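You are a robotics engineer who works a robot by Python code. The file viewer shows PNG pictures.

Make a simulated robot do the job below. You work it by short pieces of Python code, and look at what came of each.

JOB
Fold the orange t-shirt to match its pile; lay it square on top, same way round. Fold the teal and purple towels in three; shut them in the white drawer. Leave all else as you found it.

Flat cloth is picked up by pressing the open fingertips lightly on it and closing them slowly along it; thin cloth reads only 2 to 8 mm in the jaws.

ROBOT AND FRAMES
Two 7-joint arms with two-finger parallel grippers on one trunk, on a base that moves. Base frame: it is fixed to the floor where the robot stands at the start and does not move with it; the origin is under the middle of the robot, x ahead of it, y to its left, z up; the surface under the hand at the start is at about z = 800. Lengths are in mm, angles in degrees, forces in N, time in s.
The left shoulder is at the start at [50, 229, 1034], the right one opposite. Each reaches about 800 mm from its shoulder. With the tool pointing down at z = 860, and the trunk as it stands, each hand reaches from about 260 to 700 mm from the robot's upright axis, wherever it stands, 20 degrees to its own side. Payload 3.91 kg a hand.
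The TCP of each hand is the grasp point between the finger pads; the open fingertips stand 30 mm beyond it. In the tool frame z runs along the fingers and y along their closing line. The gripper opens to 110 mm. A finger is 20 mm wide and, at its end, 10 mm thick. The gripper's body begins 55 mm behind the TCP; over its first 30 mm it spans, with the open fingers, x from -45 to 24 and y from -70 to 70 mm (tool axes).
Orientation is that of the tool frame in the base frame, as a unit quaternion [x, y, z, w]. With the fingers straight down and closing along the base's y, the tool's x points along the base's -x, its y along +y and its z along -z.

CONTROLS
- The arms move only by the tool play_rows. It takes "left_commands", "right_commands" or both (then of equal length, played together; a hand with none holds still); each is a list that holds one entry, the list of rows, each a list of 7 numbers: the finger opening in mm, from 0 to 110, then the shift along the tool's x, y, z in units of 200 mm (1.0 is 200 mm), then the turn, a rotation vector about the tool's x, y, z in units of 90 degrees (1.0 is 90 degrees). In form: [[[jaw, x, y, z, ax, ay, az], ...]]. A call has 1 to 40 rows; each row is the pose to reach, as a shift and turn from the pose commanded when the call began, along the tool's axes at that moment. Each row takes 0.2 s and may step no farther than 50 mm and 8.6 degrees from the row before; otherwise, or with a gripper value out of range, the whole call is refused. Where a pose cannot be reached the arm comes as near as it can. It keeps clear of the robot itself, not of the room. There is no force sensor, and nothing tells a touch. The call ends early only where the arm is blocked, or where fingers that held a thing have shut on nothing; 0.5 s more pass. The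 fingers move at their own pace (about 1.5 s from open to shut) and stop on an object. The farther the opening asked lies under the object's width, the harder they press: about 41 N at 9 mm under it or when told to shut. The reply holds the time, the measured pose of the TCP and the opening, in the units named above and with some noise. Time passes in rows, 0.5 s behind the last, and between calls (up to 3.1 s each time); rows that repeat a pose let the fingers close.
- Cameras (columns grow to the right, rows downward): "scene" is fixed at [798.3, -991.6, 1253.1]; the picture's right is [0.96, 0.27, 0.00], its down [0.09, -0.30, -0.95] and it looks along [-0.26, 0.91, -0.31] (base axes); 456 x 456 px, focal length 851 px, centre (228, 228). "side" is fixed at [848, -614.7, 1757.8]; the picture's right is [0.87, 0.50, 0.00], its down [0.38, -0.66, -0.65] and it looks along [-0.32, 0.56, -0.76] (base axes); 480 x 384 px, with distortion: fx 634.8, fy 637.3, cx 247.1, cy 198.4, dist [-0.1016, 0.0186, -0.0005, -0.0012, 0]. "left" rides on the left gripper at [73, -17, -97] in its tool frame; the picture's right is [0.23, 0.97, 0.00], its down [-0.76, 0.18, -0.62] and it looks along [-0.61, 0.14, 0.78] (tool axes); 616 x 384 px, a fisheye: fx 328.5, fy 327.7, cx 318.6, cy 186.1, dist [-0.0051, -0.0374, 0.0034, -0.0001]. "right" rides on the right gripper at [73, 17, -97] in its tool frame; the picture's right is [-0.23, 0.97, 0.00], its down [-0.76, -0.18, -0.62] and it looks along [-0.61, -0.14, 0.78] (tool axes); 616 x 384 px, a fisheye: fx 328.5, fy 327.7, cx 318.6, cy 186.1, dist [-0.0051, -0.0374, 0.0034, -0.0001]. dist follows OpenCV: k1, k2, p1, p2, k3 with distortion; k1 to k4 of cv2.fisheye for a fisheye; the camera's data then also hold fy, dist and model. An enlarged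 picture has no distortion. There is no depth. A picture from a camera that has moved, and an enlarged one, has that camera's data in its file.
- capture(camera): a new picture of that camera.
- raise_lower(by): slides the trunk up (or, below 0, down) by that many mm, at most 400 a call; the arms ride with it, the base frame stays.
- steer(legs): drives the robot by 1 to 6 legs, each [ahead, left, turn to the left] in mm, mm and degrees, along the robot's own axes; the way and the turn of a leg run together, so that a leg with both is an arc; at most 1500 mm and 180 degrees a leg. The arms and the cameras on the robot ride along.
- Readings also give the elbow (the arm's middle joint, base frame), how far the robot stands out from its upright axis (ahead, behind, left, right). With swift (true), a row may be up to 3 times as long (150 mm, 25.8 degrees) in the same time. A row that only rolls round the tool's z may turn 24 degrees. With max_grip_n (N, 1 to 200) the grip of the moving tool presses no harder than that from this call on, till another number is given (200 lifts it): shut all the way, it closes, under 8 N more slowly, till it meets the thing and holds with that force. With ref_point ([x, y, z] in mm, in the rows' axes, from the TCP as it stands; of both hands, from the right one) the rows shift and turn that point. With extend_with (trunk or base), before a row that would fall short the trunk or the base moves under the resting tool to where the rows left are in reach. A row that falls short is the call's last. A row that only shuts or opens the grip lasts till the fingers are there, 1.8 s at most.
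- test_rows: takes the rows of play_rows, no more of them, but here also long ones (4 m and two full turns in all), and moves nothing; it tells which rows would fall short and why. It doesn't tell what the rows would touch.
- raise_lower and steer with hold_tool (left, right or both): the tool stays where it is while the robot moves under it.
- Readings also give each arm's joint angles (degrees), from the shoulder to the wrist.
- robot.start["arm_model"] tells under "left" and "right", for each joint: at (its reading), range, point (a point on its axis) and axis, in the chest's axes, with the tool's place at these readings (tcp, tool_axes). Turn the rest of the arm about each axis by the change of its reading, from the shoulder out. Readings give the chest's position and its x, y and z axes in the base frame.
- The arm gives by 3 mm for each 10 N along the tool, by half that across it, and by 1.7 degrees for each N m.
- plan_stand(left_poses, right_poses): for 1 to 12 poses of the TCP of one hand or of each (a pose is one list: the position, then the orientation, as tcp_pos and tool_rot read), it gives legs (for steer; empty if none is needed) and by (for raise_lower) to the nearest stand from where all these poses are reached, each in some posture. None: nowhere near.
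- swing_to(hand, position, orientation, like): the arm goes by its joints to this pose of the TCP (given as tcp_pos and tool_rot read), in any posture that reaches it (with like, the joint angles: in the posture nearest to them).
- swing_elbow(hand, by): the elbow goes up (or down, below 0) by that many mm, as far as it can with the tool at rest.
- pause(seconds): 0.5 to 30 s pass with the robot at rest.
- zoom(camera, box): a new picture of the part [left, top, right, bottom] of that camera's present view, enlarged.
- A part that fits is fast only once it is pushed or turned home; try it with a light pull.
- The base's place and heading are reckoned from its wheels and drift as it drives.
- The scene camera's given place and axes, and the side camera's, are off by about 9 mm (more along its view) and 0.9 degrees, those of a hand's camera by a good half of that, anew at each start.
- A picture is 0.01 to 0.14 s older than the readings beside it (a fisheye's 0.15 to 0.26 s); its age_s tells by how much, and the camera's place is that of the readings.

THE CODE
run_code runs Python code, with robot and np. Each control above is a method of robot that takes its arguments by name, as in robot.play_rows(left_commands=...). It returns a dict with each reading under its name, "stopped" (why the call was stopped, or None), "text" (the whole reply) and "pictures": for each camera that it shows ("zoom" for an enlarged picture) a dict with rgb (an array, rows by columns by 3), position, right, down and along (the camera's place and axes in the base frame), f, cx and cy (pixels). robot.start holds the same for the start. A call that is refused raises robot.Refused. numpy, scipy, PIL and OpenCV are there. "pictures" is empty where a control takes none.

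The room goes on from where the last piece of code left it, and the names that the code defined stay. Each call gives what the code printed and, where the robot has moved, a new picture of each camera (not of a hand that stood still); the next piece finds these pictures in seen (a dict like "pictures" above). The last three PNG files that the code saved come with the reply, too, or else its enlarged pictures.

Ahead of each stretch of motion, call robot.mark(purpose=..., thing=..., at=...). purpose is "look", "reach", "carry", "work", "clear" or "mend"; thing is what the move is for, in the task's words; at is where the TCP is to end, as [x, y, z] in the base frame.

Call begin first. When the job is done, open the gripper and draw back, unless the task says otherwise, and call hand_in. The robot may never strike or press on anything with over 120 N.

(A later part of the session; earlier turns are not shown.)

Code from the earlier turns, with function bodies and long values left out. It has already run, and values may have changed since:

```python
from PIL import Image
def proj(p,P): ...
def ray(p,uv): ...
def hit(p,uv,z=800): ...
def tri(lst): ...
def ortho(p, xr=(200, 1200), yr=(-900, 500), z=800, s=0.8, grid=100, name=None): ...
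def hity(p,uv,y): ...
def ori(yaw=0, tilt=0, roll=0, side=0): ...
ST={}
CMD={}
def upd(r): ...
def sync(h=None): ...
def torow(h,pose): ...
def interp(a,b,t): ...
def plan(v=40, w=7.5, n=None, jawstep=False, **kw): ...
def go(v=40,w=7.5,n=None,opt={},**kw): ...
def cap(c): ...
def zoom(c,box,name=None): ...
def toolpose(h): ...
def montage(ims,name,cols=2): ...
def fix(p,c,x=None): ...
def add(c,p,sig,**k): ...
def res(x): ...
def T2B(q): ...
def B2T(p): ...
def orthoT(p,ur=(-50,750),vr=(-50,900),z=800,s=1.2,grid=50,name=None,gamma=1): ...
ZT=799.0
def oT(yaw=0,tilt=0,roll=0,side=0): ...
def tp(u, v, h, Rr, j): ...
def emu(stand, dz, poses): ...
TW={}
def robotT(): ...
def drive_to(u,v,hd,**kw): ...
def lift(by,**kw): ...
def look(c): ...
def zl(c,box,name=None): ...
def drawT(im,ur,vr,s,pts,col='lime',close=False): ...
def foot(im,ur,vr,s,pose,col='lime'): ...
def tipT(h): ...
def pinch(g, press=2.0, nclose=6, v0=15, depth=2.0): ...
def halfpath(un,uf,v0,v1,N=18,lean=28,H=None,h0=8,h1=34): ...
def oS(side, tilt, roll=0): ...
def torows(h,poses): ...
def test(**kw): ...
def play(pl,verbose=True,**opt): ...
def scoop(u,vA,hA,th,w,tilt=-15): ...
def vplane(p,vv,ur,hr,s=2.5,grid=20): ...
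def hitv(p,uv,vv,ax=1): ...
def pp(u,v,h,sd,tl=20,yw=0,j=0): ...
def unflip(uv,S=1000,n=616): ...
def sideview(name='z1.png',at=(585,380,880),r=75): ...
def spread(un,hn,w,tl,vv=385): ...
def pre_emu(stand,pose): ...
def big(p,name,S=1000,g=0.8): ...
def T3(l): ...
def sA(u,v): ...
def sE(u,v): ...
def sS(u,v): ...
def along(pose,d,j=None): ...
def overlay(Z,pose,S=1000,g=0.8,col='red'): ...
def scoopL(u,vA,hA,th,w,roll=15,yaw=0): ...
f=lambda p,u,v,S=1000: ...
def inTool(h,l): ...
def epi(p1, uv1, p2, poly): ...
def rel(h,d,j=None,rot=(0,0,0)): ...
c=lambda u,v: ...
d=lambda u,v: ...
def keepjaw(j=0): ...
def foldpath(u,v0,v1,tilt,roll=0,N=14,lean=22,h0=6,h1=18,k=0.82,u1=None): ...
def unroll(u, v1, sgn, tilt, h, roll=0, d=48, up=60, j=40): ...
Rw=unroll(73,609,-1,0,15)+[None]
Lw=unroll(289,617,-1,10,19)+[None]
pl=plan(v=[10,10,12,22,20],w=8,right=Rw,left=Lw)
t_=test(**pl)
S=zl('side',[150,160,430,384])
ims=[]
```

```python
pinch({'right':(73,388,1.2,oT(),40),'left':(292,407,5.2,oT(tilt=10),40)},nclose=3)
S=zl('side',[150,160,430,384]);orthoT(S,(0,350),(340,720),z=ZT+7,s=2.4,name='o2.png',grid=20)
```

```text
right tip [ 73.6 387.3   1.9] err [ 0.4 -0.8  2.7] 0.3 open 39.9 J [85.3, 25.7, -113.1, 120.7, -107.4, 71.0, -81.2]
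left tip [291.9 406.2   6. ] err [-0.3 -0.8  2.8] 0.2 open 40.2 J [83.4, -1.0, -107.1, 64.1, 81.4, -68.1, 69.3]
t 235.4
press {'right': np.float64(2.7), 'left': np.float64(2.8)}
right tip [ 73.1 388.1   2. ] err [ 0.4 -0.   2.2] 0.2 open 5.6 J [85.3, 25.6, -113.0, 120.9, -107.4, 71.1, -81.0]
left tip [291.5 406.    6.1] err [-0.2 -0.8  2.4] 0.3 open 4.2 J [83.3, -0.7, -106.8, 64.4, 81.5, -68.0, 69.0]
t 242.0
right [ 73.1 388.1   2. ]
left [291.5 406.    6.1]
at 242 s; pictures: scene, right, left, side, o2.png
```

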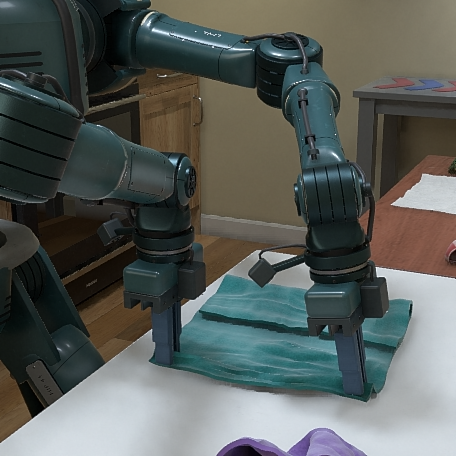

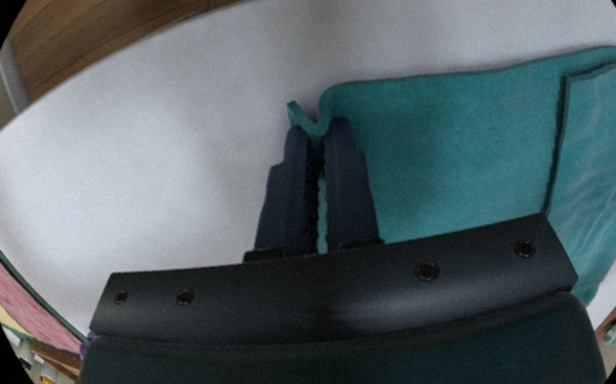

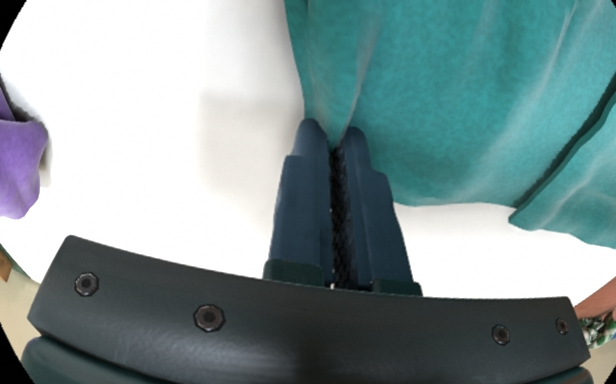

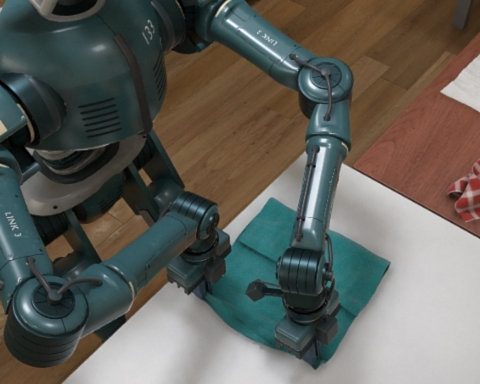

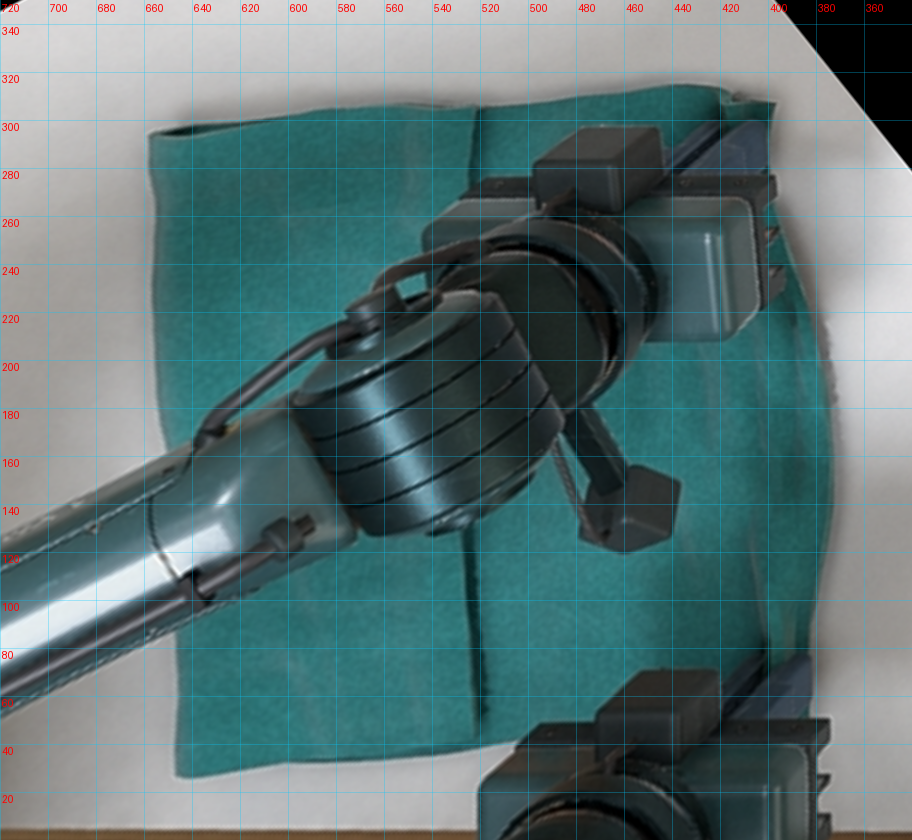

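```python
robot.mark(purpose='work',thing='teal towel: fold the last third',at=list(tp(63,588,22,oT(side=-15),0)[0]))
Rw=foldpath(73,388,588,0,N=14,lean=16,h0=4,h1=22,u1=63);Lw=foldpath(292,407,603,10,N=14,lean=22,h0=8,h1=26,u1=283)
t_=test(right=Rw,left=Lw);print(t_)
if t_.startswith('every'):
    go(v=48,w=8.4,right=Rw,left=Lw);S=zl('side',[190,160,430,384],'z1.png');orthoT(S,(0,350),(420,720),z=ZT+12,s=2.4,name='o.png',grid=20);zl('scene',[160,230,440,420],'z2.png')
```

```text
every row is in reach
right tip [ 63.3 588.   21.9] err [ 0.4 -0.1 -0.1] 0.3 open 5.2 J [84.9, -23.1, -109.2, 74.9, -87.5, 87.9, -81.5]
left tip [282.7 603.1  26.3] err [-0.3  0.1  0.3] 0.2 open 3.8 J [81.1, 44.7, -100.9, 91.6, 92.2, -50.6, 42.0]
t 245.3
at 246 s; pictures: scene, right, left, side, z1.png, o.png, z2.png
```

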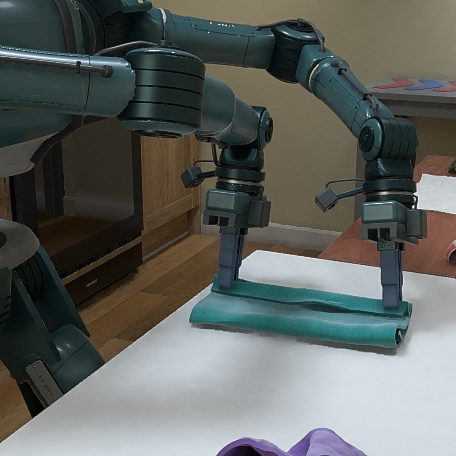

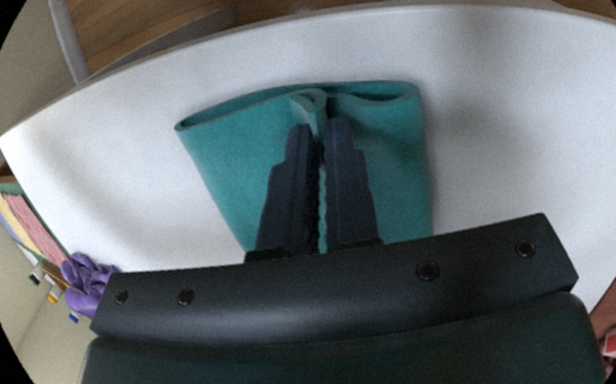

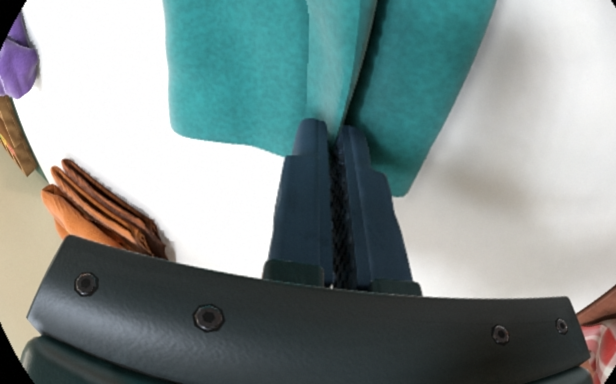

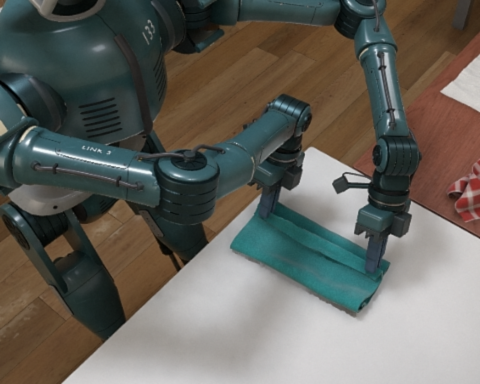

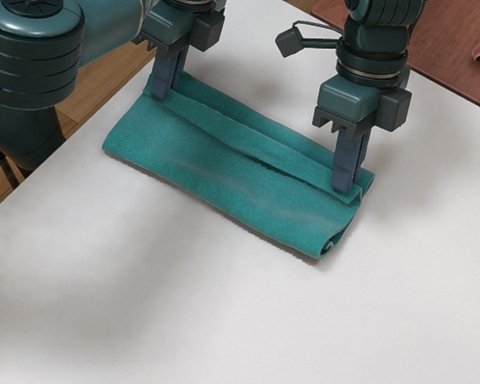

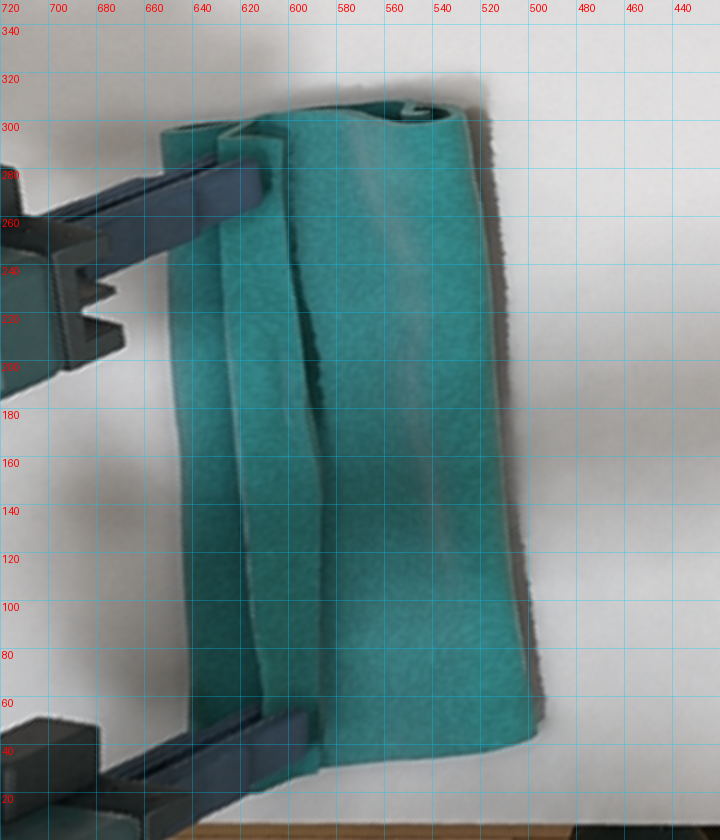

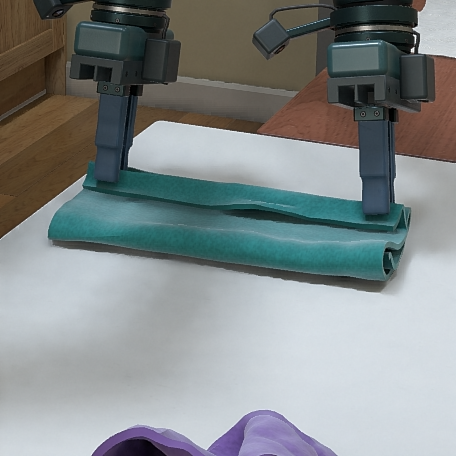

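```python
robot.mark(purpose='clear',thing='teal towel',at=list(tp(63,651,70,oT(),40)[0]))
Rw=unroll(63,588,1,0,21,up=70)+[None];Lw=unroll(283,603,1,10,25,up=70)+[None]
pl=plan(v=[10,10,12,22,20],w=8,right=Rw,left=Lw);t_=test(**pl);print(t_)
if t_.startswith('every'):
    play(pl);S=zl('side',[190,160,430,384],'z1.png');zl('scene',[160,230,440,420],'z2.png');orthoT(S,(0,350),(420,740),z=ZT+14,s=2.4,name='o.png',grid=20)
```

```text
every row is in reach
right tip [ 63.5 650.4  69.6] err [ 0.3 -0.8 -0.5] 0.4 open 40.2 J [87.7, -19.0, -100.5, 81.5, -91.5, 76.8, -79.0]
left tip [283.2 665.9  69.7] err [ 0.2 -0.4 -0.3] 0.5 open 39.5 J [94.3, 41.3, -108.7, 95.5, 81.1, -70.9, 56.7]
t 248.6
at 249 s; pictures: scene, right, left, side, z1.png, z2.png, o.png
```

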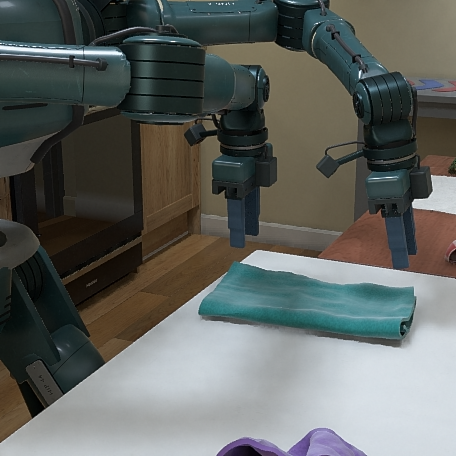

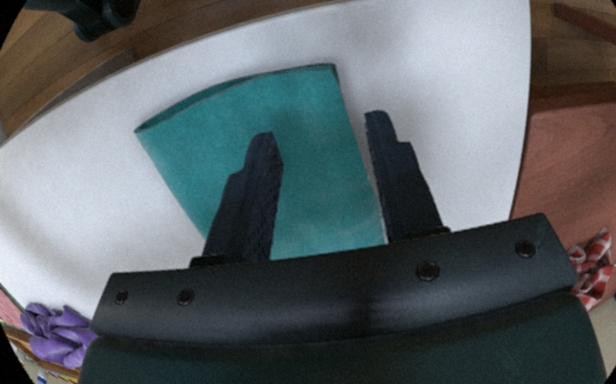

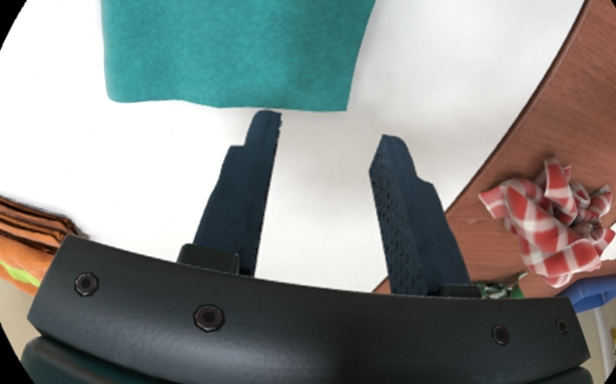

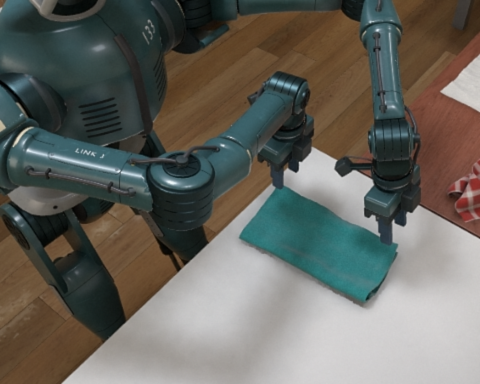

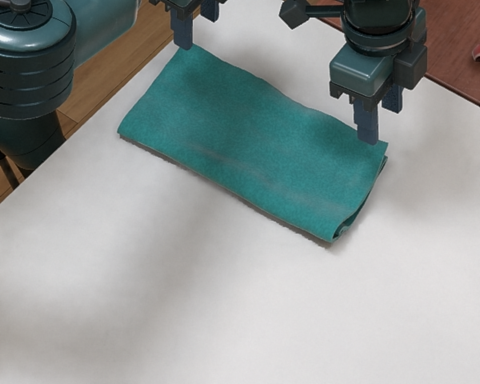

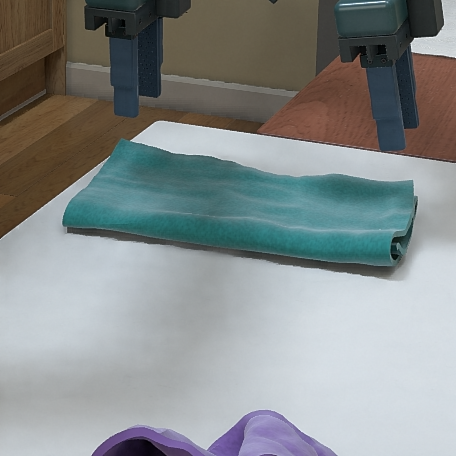

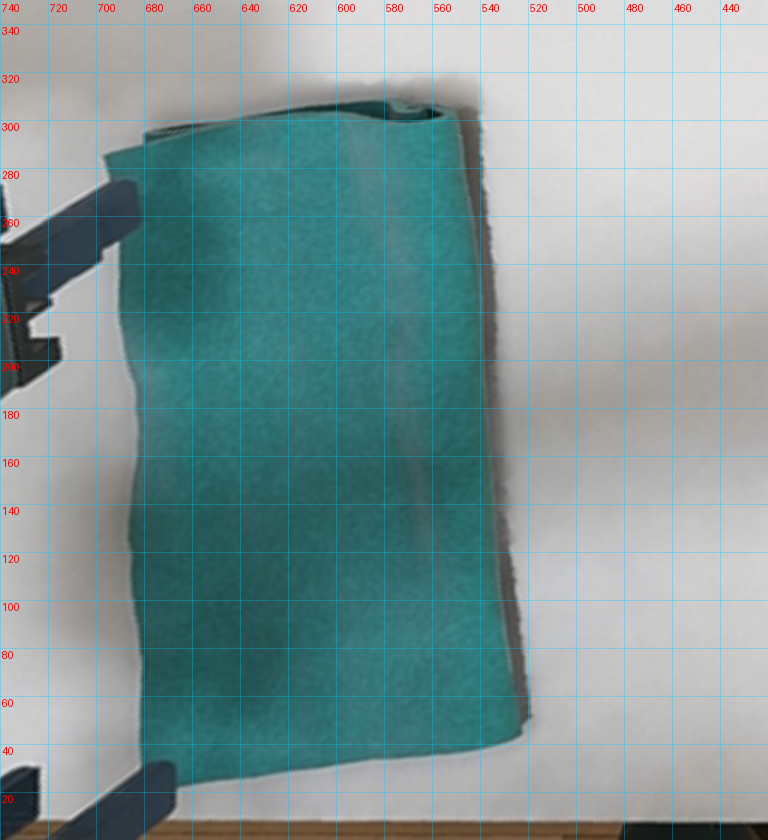

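```python
print({k:v for k,v in ST.items()})
print(robotT(),tipT('left'),tipT('right'))
ims=[]
for c_ in ['scene','side','left','right']:
    p_=look(c_);ims.append(Image.fromarray(p_['rgb']).resize((int(p_['rgb'].shape[1]*1.3),int(p_['rgb'].shape[0]*1.3))))
montage(ims,'m.png')
big(TW['purple1'],'p1.png')
```

```text
{'stopped': None, 'time_s': 248.6, 'left_tcp_pos': [726.4, 93.1, 898.2], 'left_tool_rot': [0.076, 0.993, 0.023, 0.089], 'left_opening': 39.5, 'left_joint angles': [94.3, 41.3, -108.7, 95.5, 81.1, -70.9, 56.7], 'left_elbow': [539.8, 333.1, 1168.1], 'right_tcp_pos': [512.0, 111.0, 898.5], 'right_tool_rot': [0.077, 0.997, 0.029, 0.004], 'right_opening': 40.2, 'right_joint angles': [87.7, -19.0, -100.5, 81.5, -91.5, 76.8, -79.0], 'right_elbow': [499.8, -195.9, 1141.0], 'trunk travel left (down, up)': [-375.0, 128.0], 'robot x, y, heading': [179.6, -32.5, -8.7], 'stands out': [550.0, 300.0, 490.0, 300.0], 'chest position': [184.1, -36.1, 1155.9], 'chest axes': [[0.9882, -0.1529, -0.0001], [0.1529, 0.9882, -0.0001], [0.0001, 0.0001, 1.0]], 'arm_model': {'left': {'at': [116.79, 36.91, -104.29, 77.74, 110.06, -97.15, 39.12], 'range': [[-66.0, 170.0], [-23.0, 147.0], [-147.0, 147.0], [2.0, 144.0], [-164.0, 164.0], [-115.0, 115.0], [-172.0, 172.0]], 'point': [[50.0, 164.6, 0.0], [50.0, 229.0, 0.0], [116.4, 284.9, 33.5], [283.9, 399.7, 112.5], [368.9, 354.3, 130.7], [525.5, 225.8, 154.7], [525.3, 226.2, 99.7]], 'axis': [[0.0, -1.0, 0.0], [-0.4507, 0.0, 0.8927], [-0.7137, -0.6006, -0.3604], [0.3044, 0.1974, -0.9319], [-0.768, 0.6296, -0.1175], [-0.6337, -0.7736, -0.0028], [0.0036, -0.0066, 1.0]], 'slides': [False, False, False, False, False, False, False], 'tcp': [524.9, 227.1, -35.3], 'tool_axes': [[-1.0, 0.0035, 0.0036], [0.0035, 1.0, 0.0066], [-0.0036, 0.0066, -1.0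]]}, 'right': {'at': [126.33, 47.82, -98.83, 111.79, -60.58, 98.28, -115.51], 'range': [[-66.0, 170.0], [-23.0, 147.0], [-147.0, 147.0], [2.0, 144.0], [-164.0, 164.0], [-115.0, 115.0], [-172.0, 172.0]], 'point': [[50.0, -164.6, 0.0], [50.0, -229.0, 0.0], [100.3, -297.9, 37.0], [231.3, -445.5, 129.5], [287.8, -368.7, 152.7], [375.8, -186.9, 181.3], [375.6, -187.1, 126.3]], 'axis': [[0.0, -1.0, 0.0], [0.5925, 0.0, -0.8056], [0.5409, -0.741, 0.3978], [-0.4938, 0.1031, 0.8635], [0.4315, 0.8912, 0.1403], [-0.9002, 0.4355, 0.0022], [-0.0036, -0.0025, -1.0]], 'slides': [False, False, False, False, False, False, False], 'tcp': [375.2, -187.4, -8.7], 'tool_axes': [[-1.0, 0.0053, 0.0036], [0.0053, 1.0, -0.0025], [-0.0036, -0.0025, -1.0]]}}, "right joints allow a turn about the tool's z of": [250.0, -90.0], "left joints allow a turn about the tool's z of": [230.0, -110.0], 'stopped in leg 1': 'the robot was blocked; the commanded pose is now the measured one', 'stopped in row 11 (right hand)': 'the arm was blocked; the commanded pose is now the measured one'}
[-2.42837374e+02  4.55615161e+02  1.77675966e-01] [283.2 665.9  69.7] [ 63.5 650.4  69.6]
at 249 s; pictures: m.png, p1.png
```

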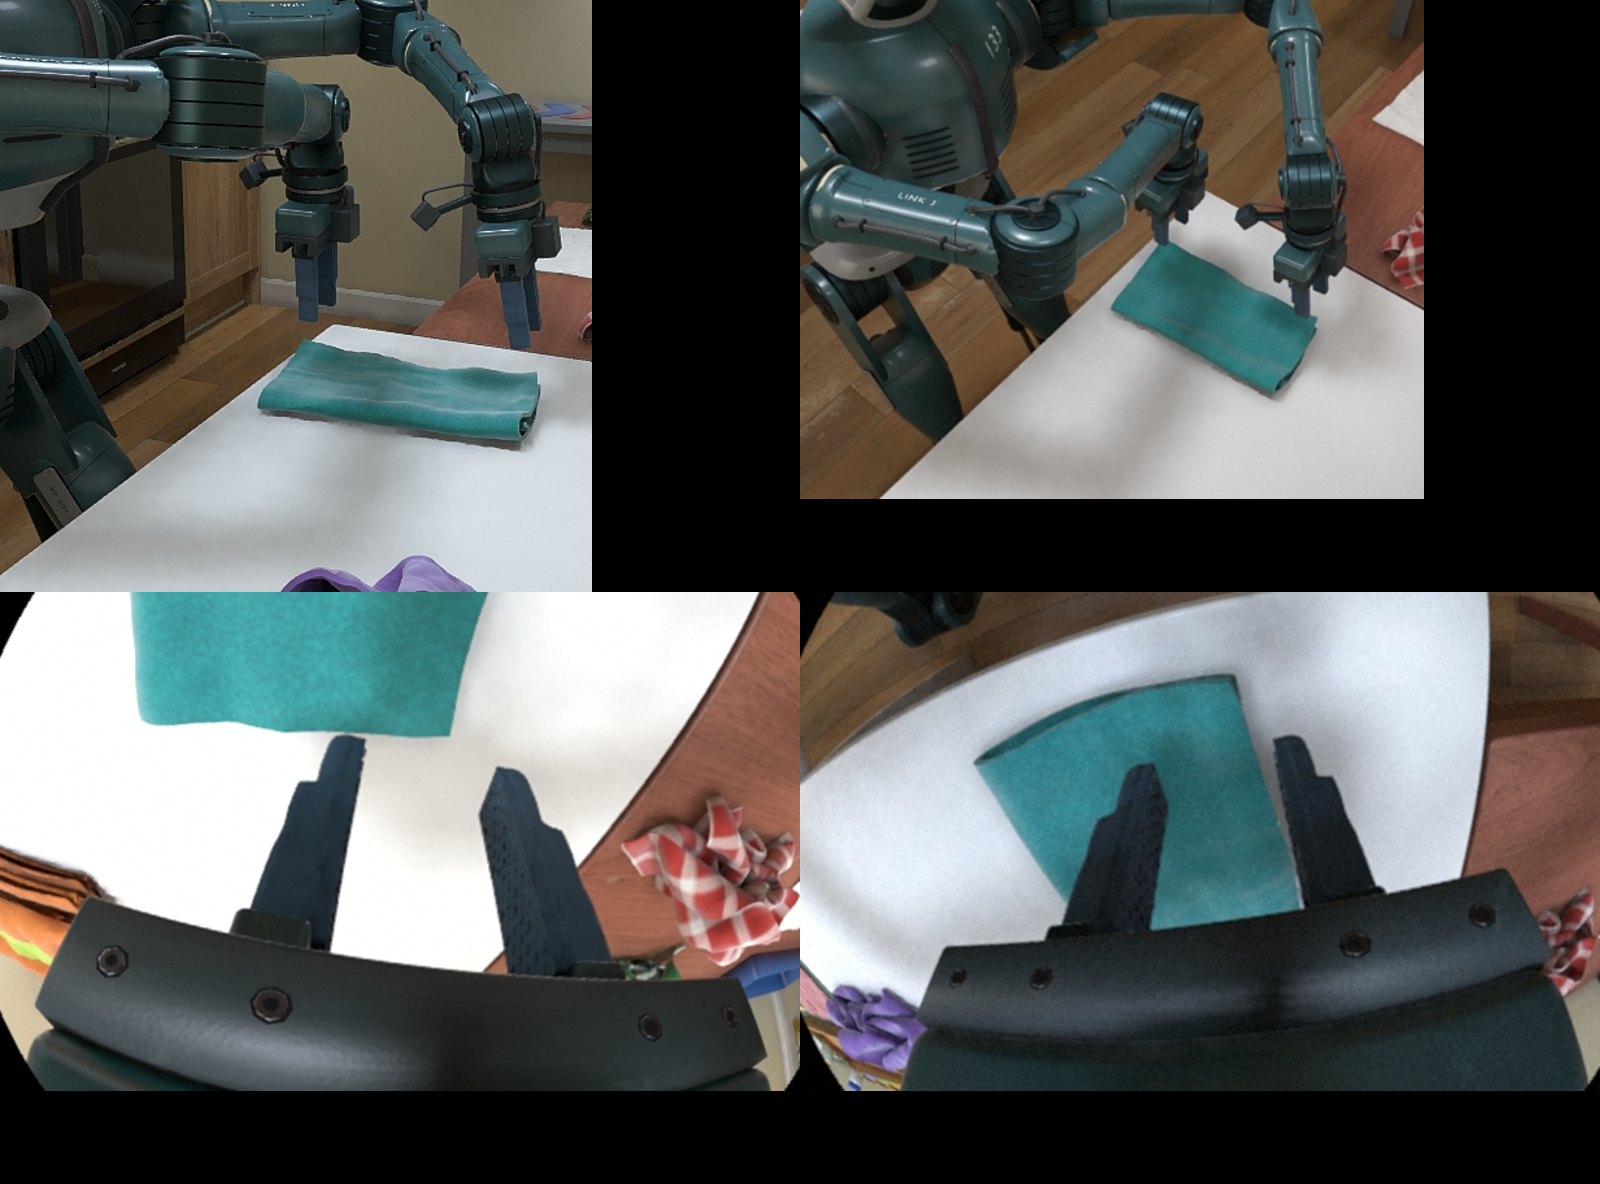

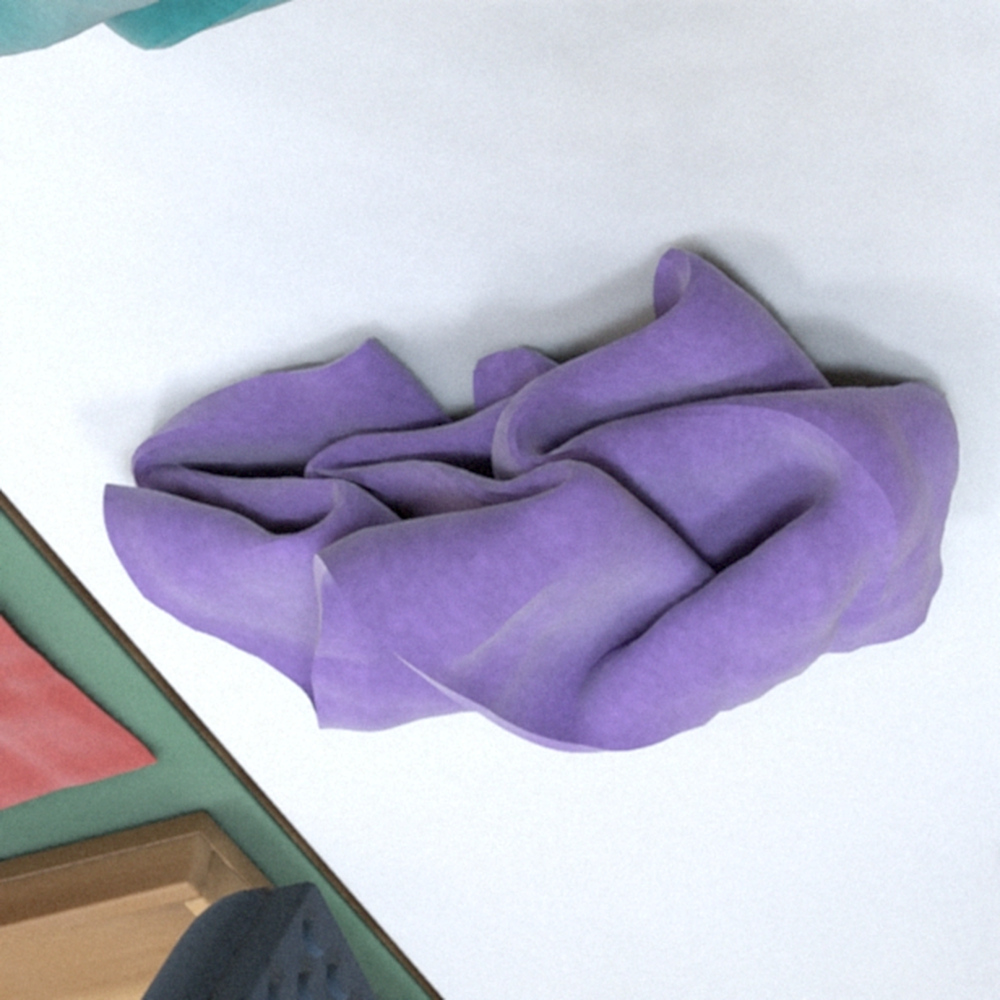

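```python
Z=TW['purple1'];print(B2T(Z['position'])-[0,0,ZT],Z['rgb'].shape)
i1=orthoT(Z,(220,480),(-20,280),z=ZT+20,s=3,grid=50)
Z2=zl('right',[0,280,110,384]);TW['purple2']=Z2;print(B2T(Z2['position'])-[0,0,ZT])
big(Z2,'p2.png',g=0.7)
i1.save('o1.png')
Z3=zl('scene',[190,376,390,456]);big(Z3,'p3.png');TW['purple_s']=Z3
```

```text
[  3.66840713 330.52724895 463.9707313 ] (616, 616, 3)
[-10.48622044 657.19892144 201.12059734]
at 249 s; pictures: p2.png, o1.png, p3.png
```

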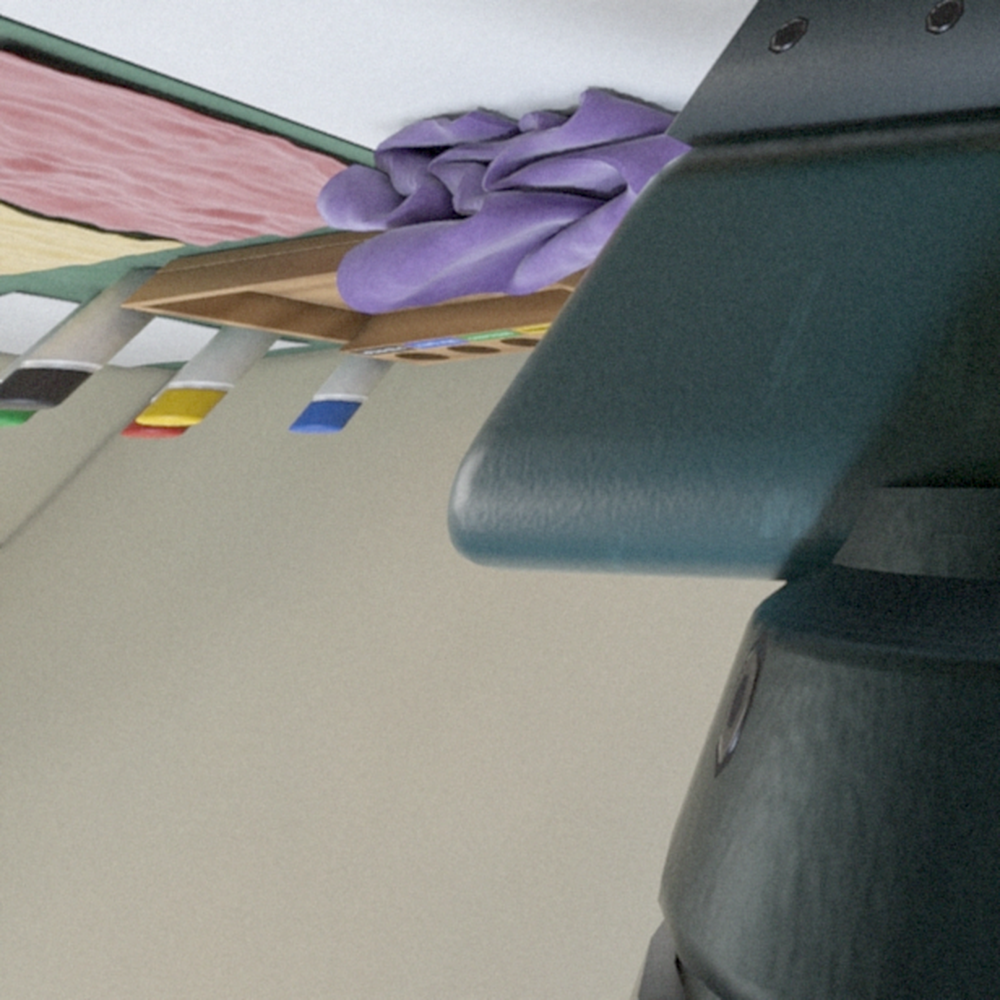

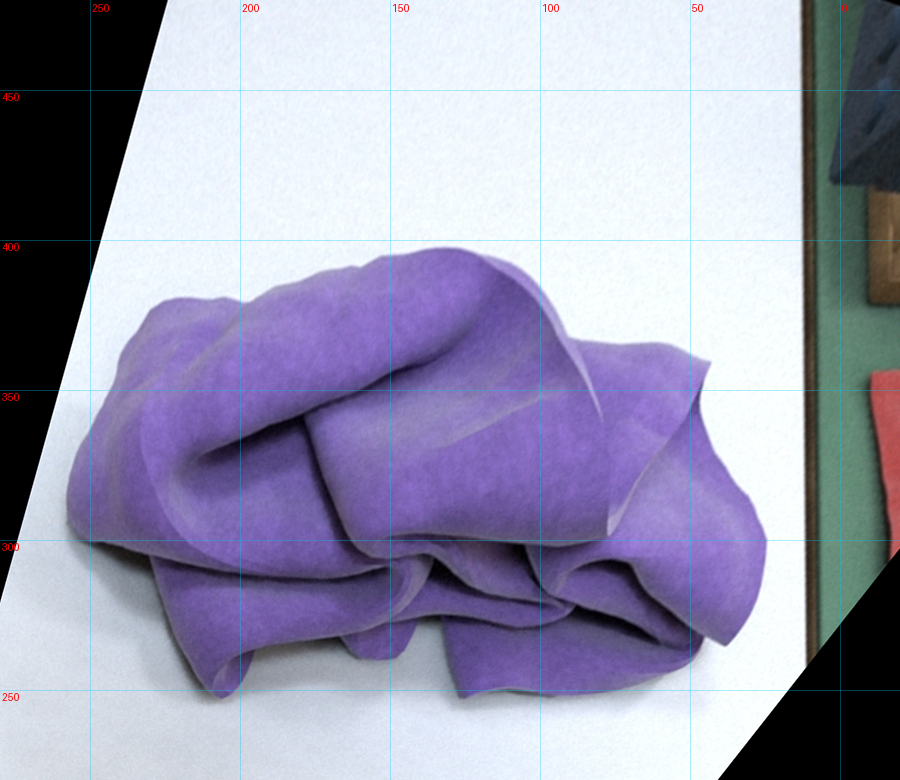

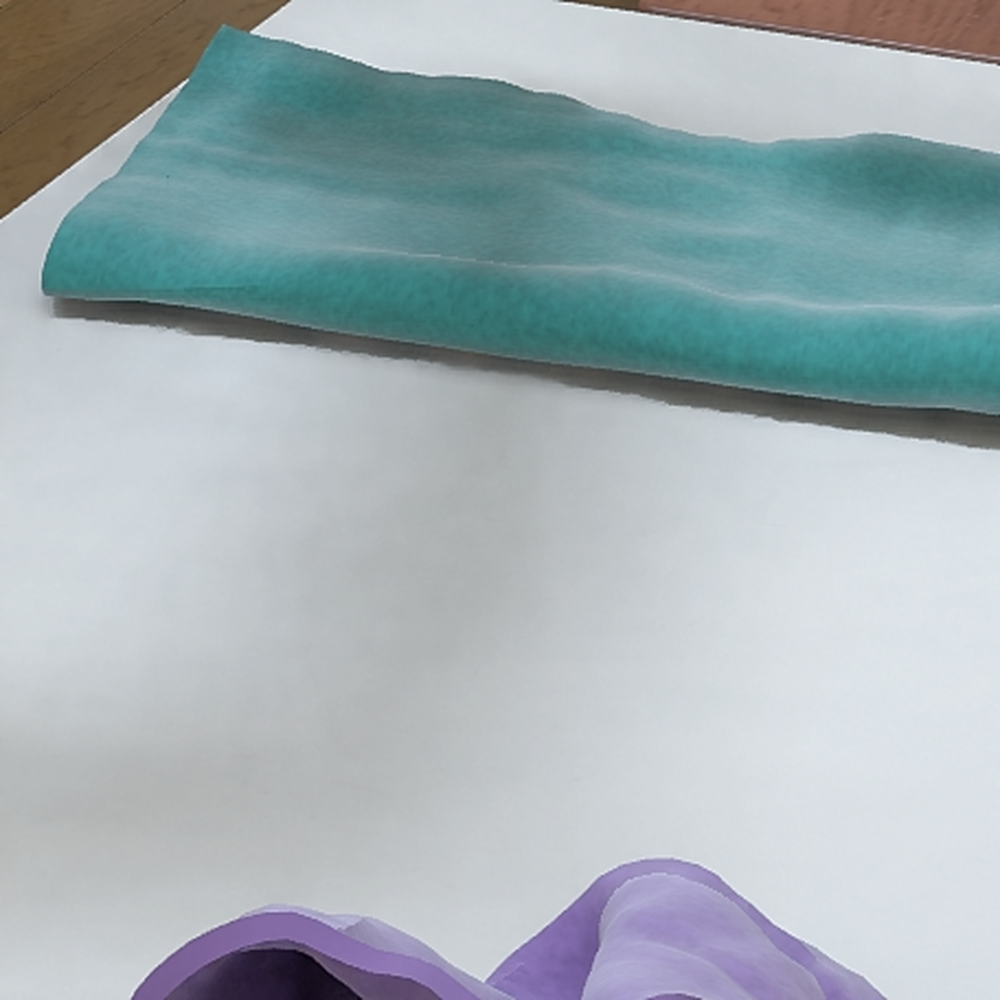

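```python
Wr=[tp(170,300,150,oT(),40),tp(300,20,170,oT(tilt=0,side=8),40),None]
Wl=[tp(285,450,120,oT(tilt=8),40),tp(300,320,160,oT(tilt=0,side=-5),40),None]
st_=(-243,290,0)
robot.mark(purpose='reach',thing='purple towel',at=[float(x) for x in Wr[1][0]])
drive_to(*st_);keepjaw(40)
print(test(right=Wr[:2],left=Wl[:2]))
```

```text
drive None [-237.9  290.7   -0. ] t 251.0
every row is in reach
at 251 s; pictures: scene, right, left, side
```

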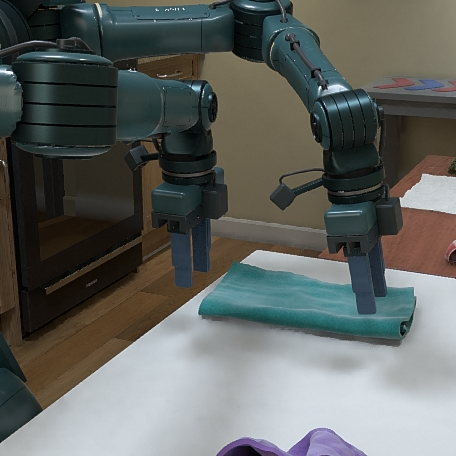

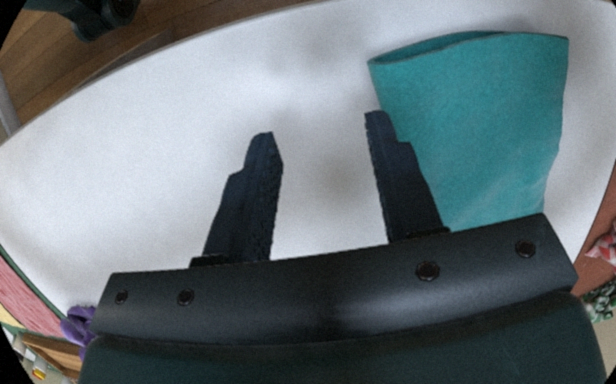

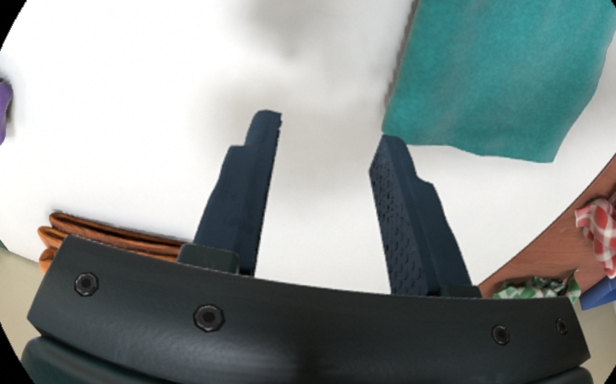

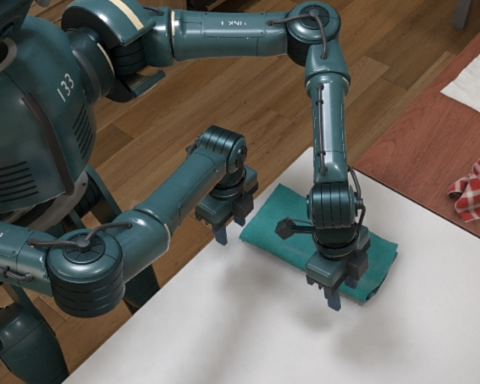

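```python
Wr=[tp(170,270,140,oT(side=3),40),tp(310,10,160,oT(tilt=0,side=8),40),None]
Wl=[tp(300,420,115,oT(tilt=5),40),tp(320,330,150,oT(tilt=0,side=-5),40),None]
go(v=45,n=[0,0,2],right=Wr,left=Wl)
pr=look('right');pl=look('left')
def zbox(p,P,m=15):
    uv=proj(p,[T2B([q[0],q[1],ZT+q[2]]) for q in P]);lo=uv.min(0)-m;hi=uv.max(0)+m;c=(lo+hi)/2;s=max(hi-lo)/2
    H,W_=p['rgb'].shape[:2]
    c=np.clip(c,[s,s],[W_-s,H-s]) if s<H/2 else c
    return [max(0,c[0]-s),max(0,c[1]-s),min(W_,c[0]+s),min(H,c[1]+s)]
PB=[(250,25,0),(400,25,0),(250,255,0),(400,255,0),(320,140,60)]
print(zbox(pr,PB),zbox(pl,PB))
ZR=zl('right',zbox(pr,PB));ZL=zl('left',zbox(pl,PB));big(ZR,'zr.png');big(ZL,'zl.png');TW['pR1']=ZR;TW['pL1']=ZL
```

```text
right tip [309.8   9.5 160.7] err [-0.3 -0.5  0.7] 0.1 open 40.2 J [94.7, 46.4, -93.3, 76.1, -79.8, 86.9, -150.7]
left tip [319.3 329.7 149.8] err [-0.8 -0.2 -0.2] 0.2 open 39.5 J [95.3, 13.9, -96.7, 65.9, 99.9, -83.2, 51.5]
t 254.2
[np.float64(281.85026001513063), 0, np.float64(532.0699828093551), np.float64(250.21972279422448)] [np.float64(49.35477133081504), 0, np.float64(281.5773739795024), np.float64(232.22260264868734)]
at 254 s; pictures: scene, right, left, side, zr.png, zl.png
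```

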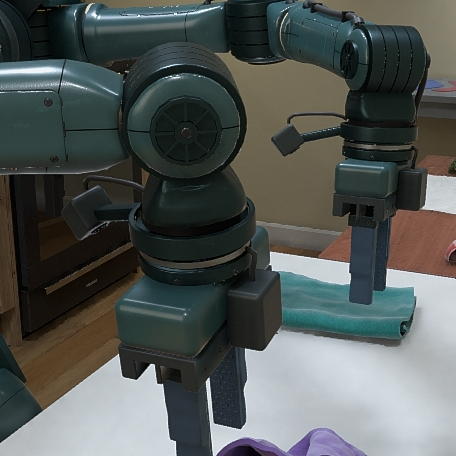

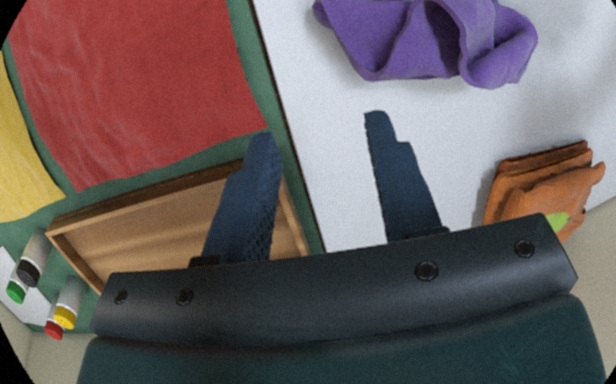

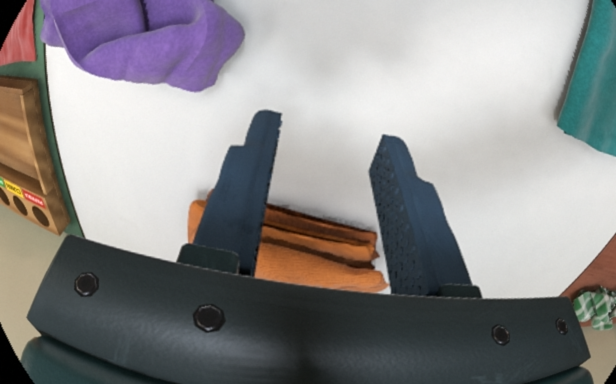

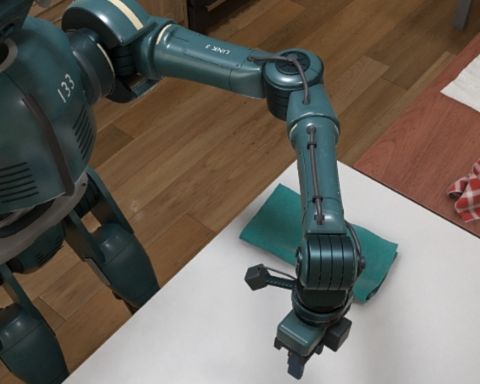

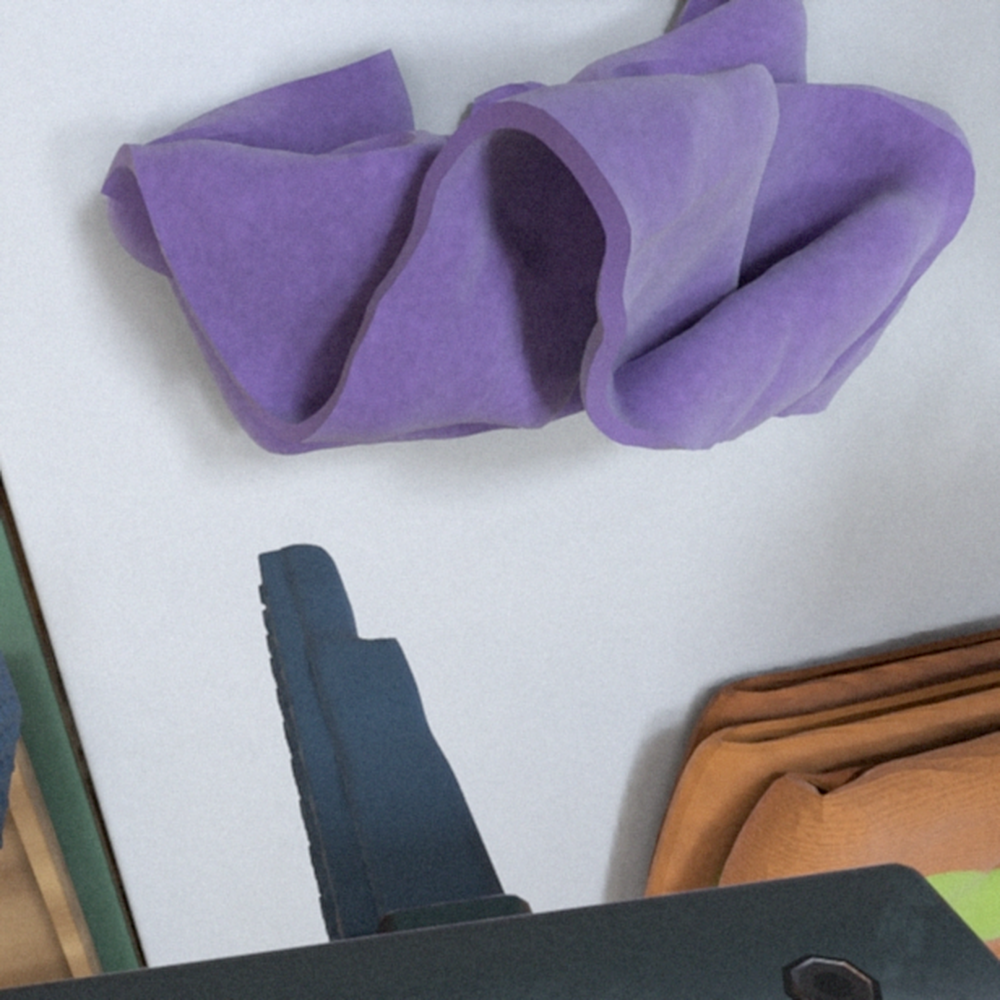

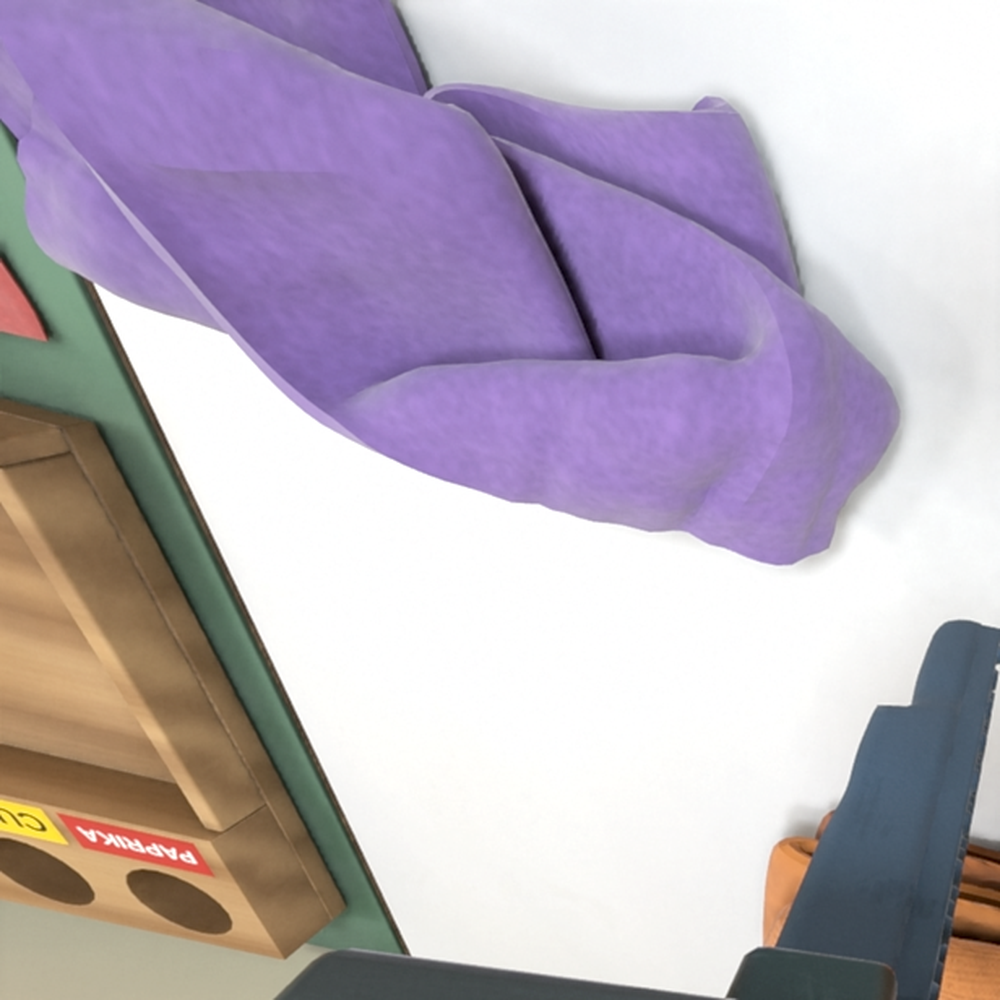

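```python
Za=zl('right',[300,0,400,60]);big(Za,'za.png',g=0.7)
Zb=zl('right',[400,0,540,60]);big(Zb,'zb.png',g=0.7)
Zc=zl('left',[30,0,250,20]);big(Zc,'zc.png',g=0.9)
print(Za['rgb'].shape,Zc['rgb'].shape)
```

```text
(616, 616, 3) (616, 616, 3)
at 254 s; pictures: za.png, zb.png, zc.png
```

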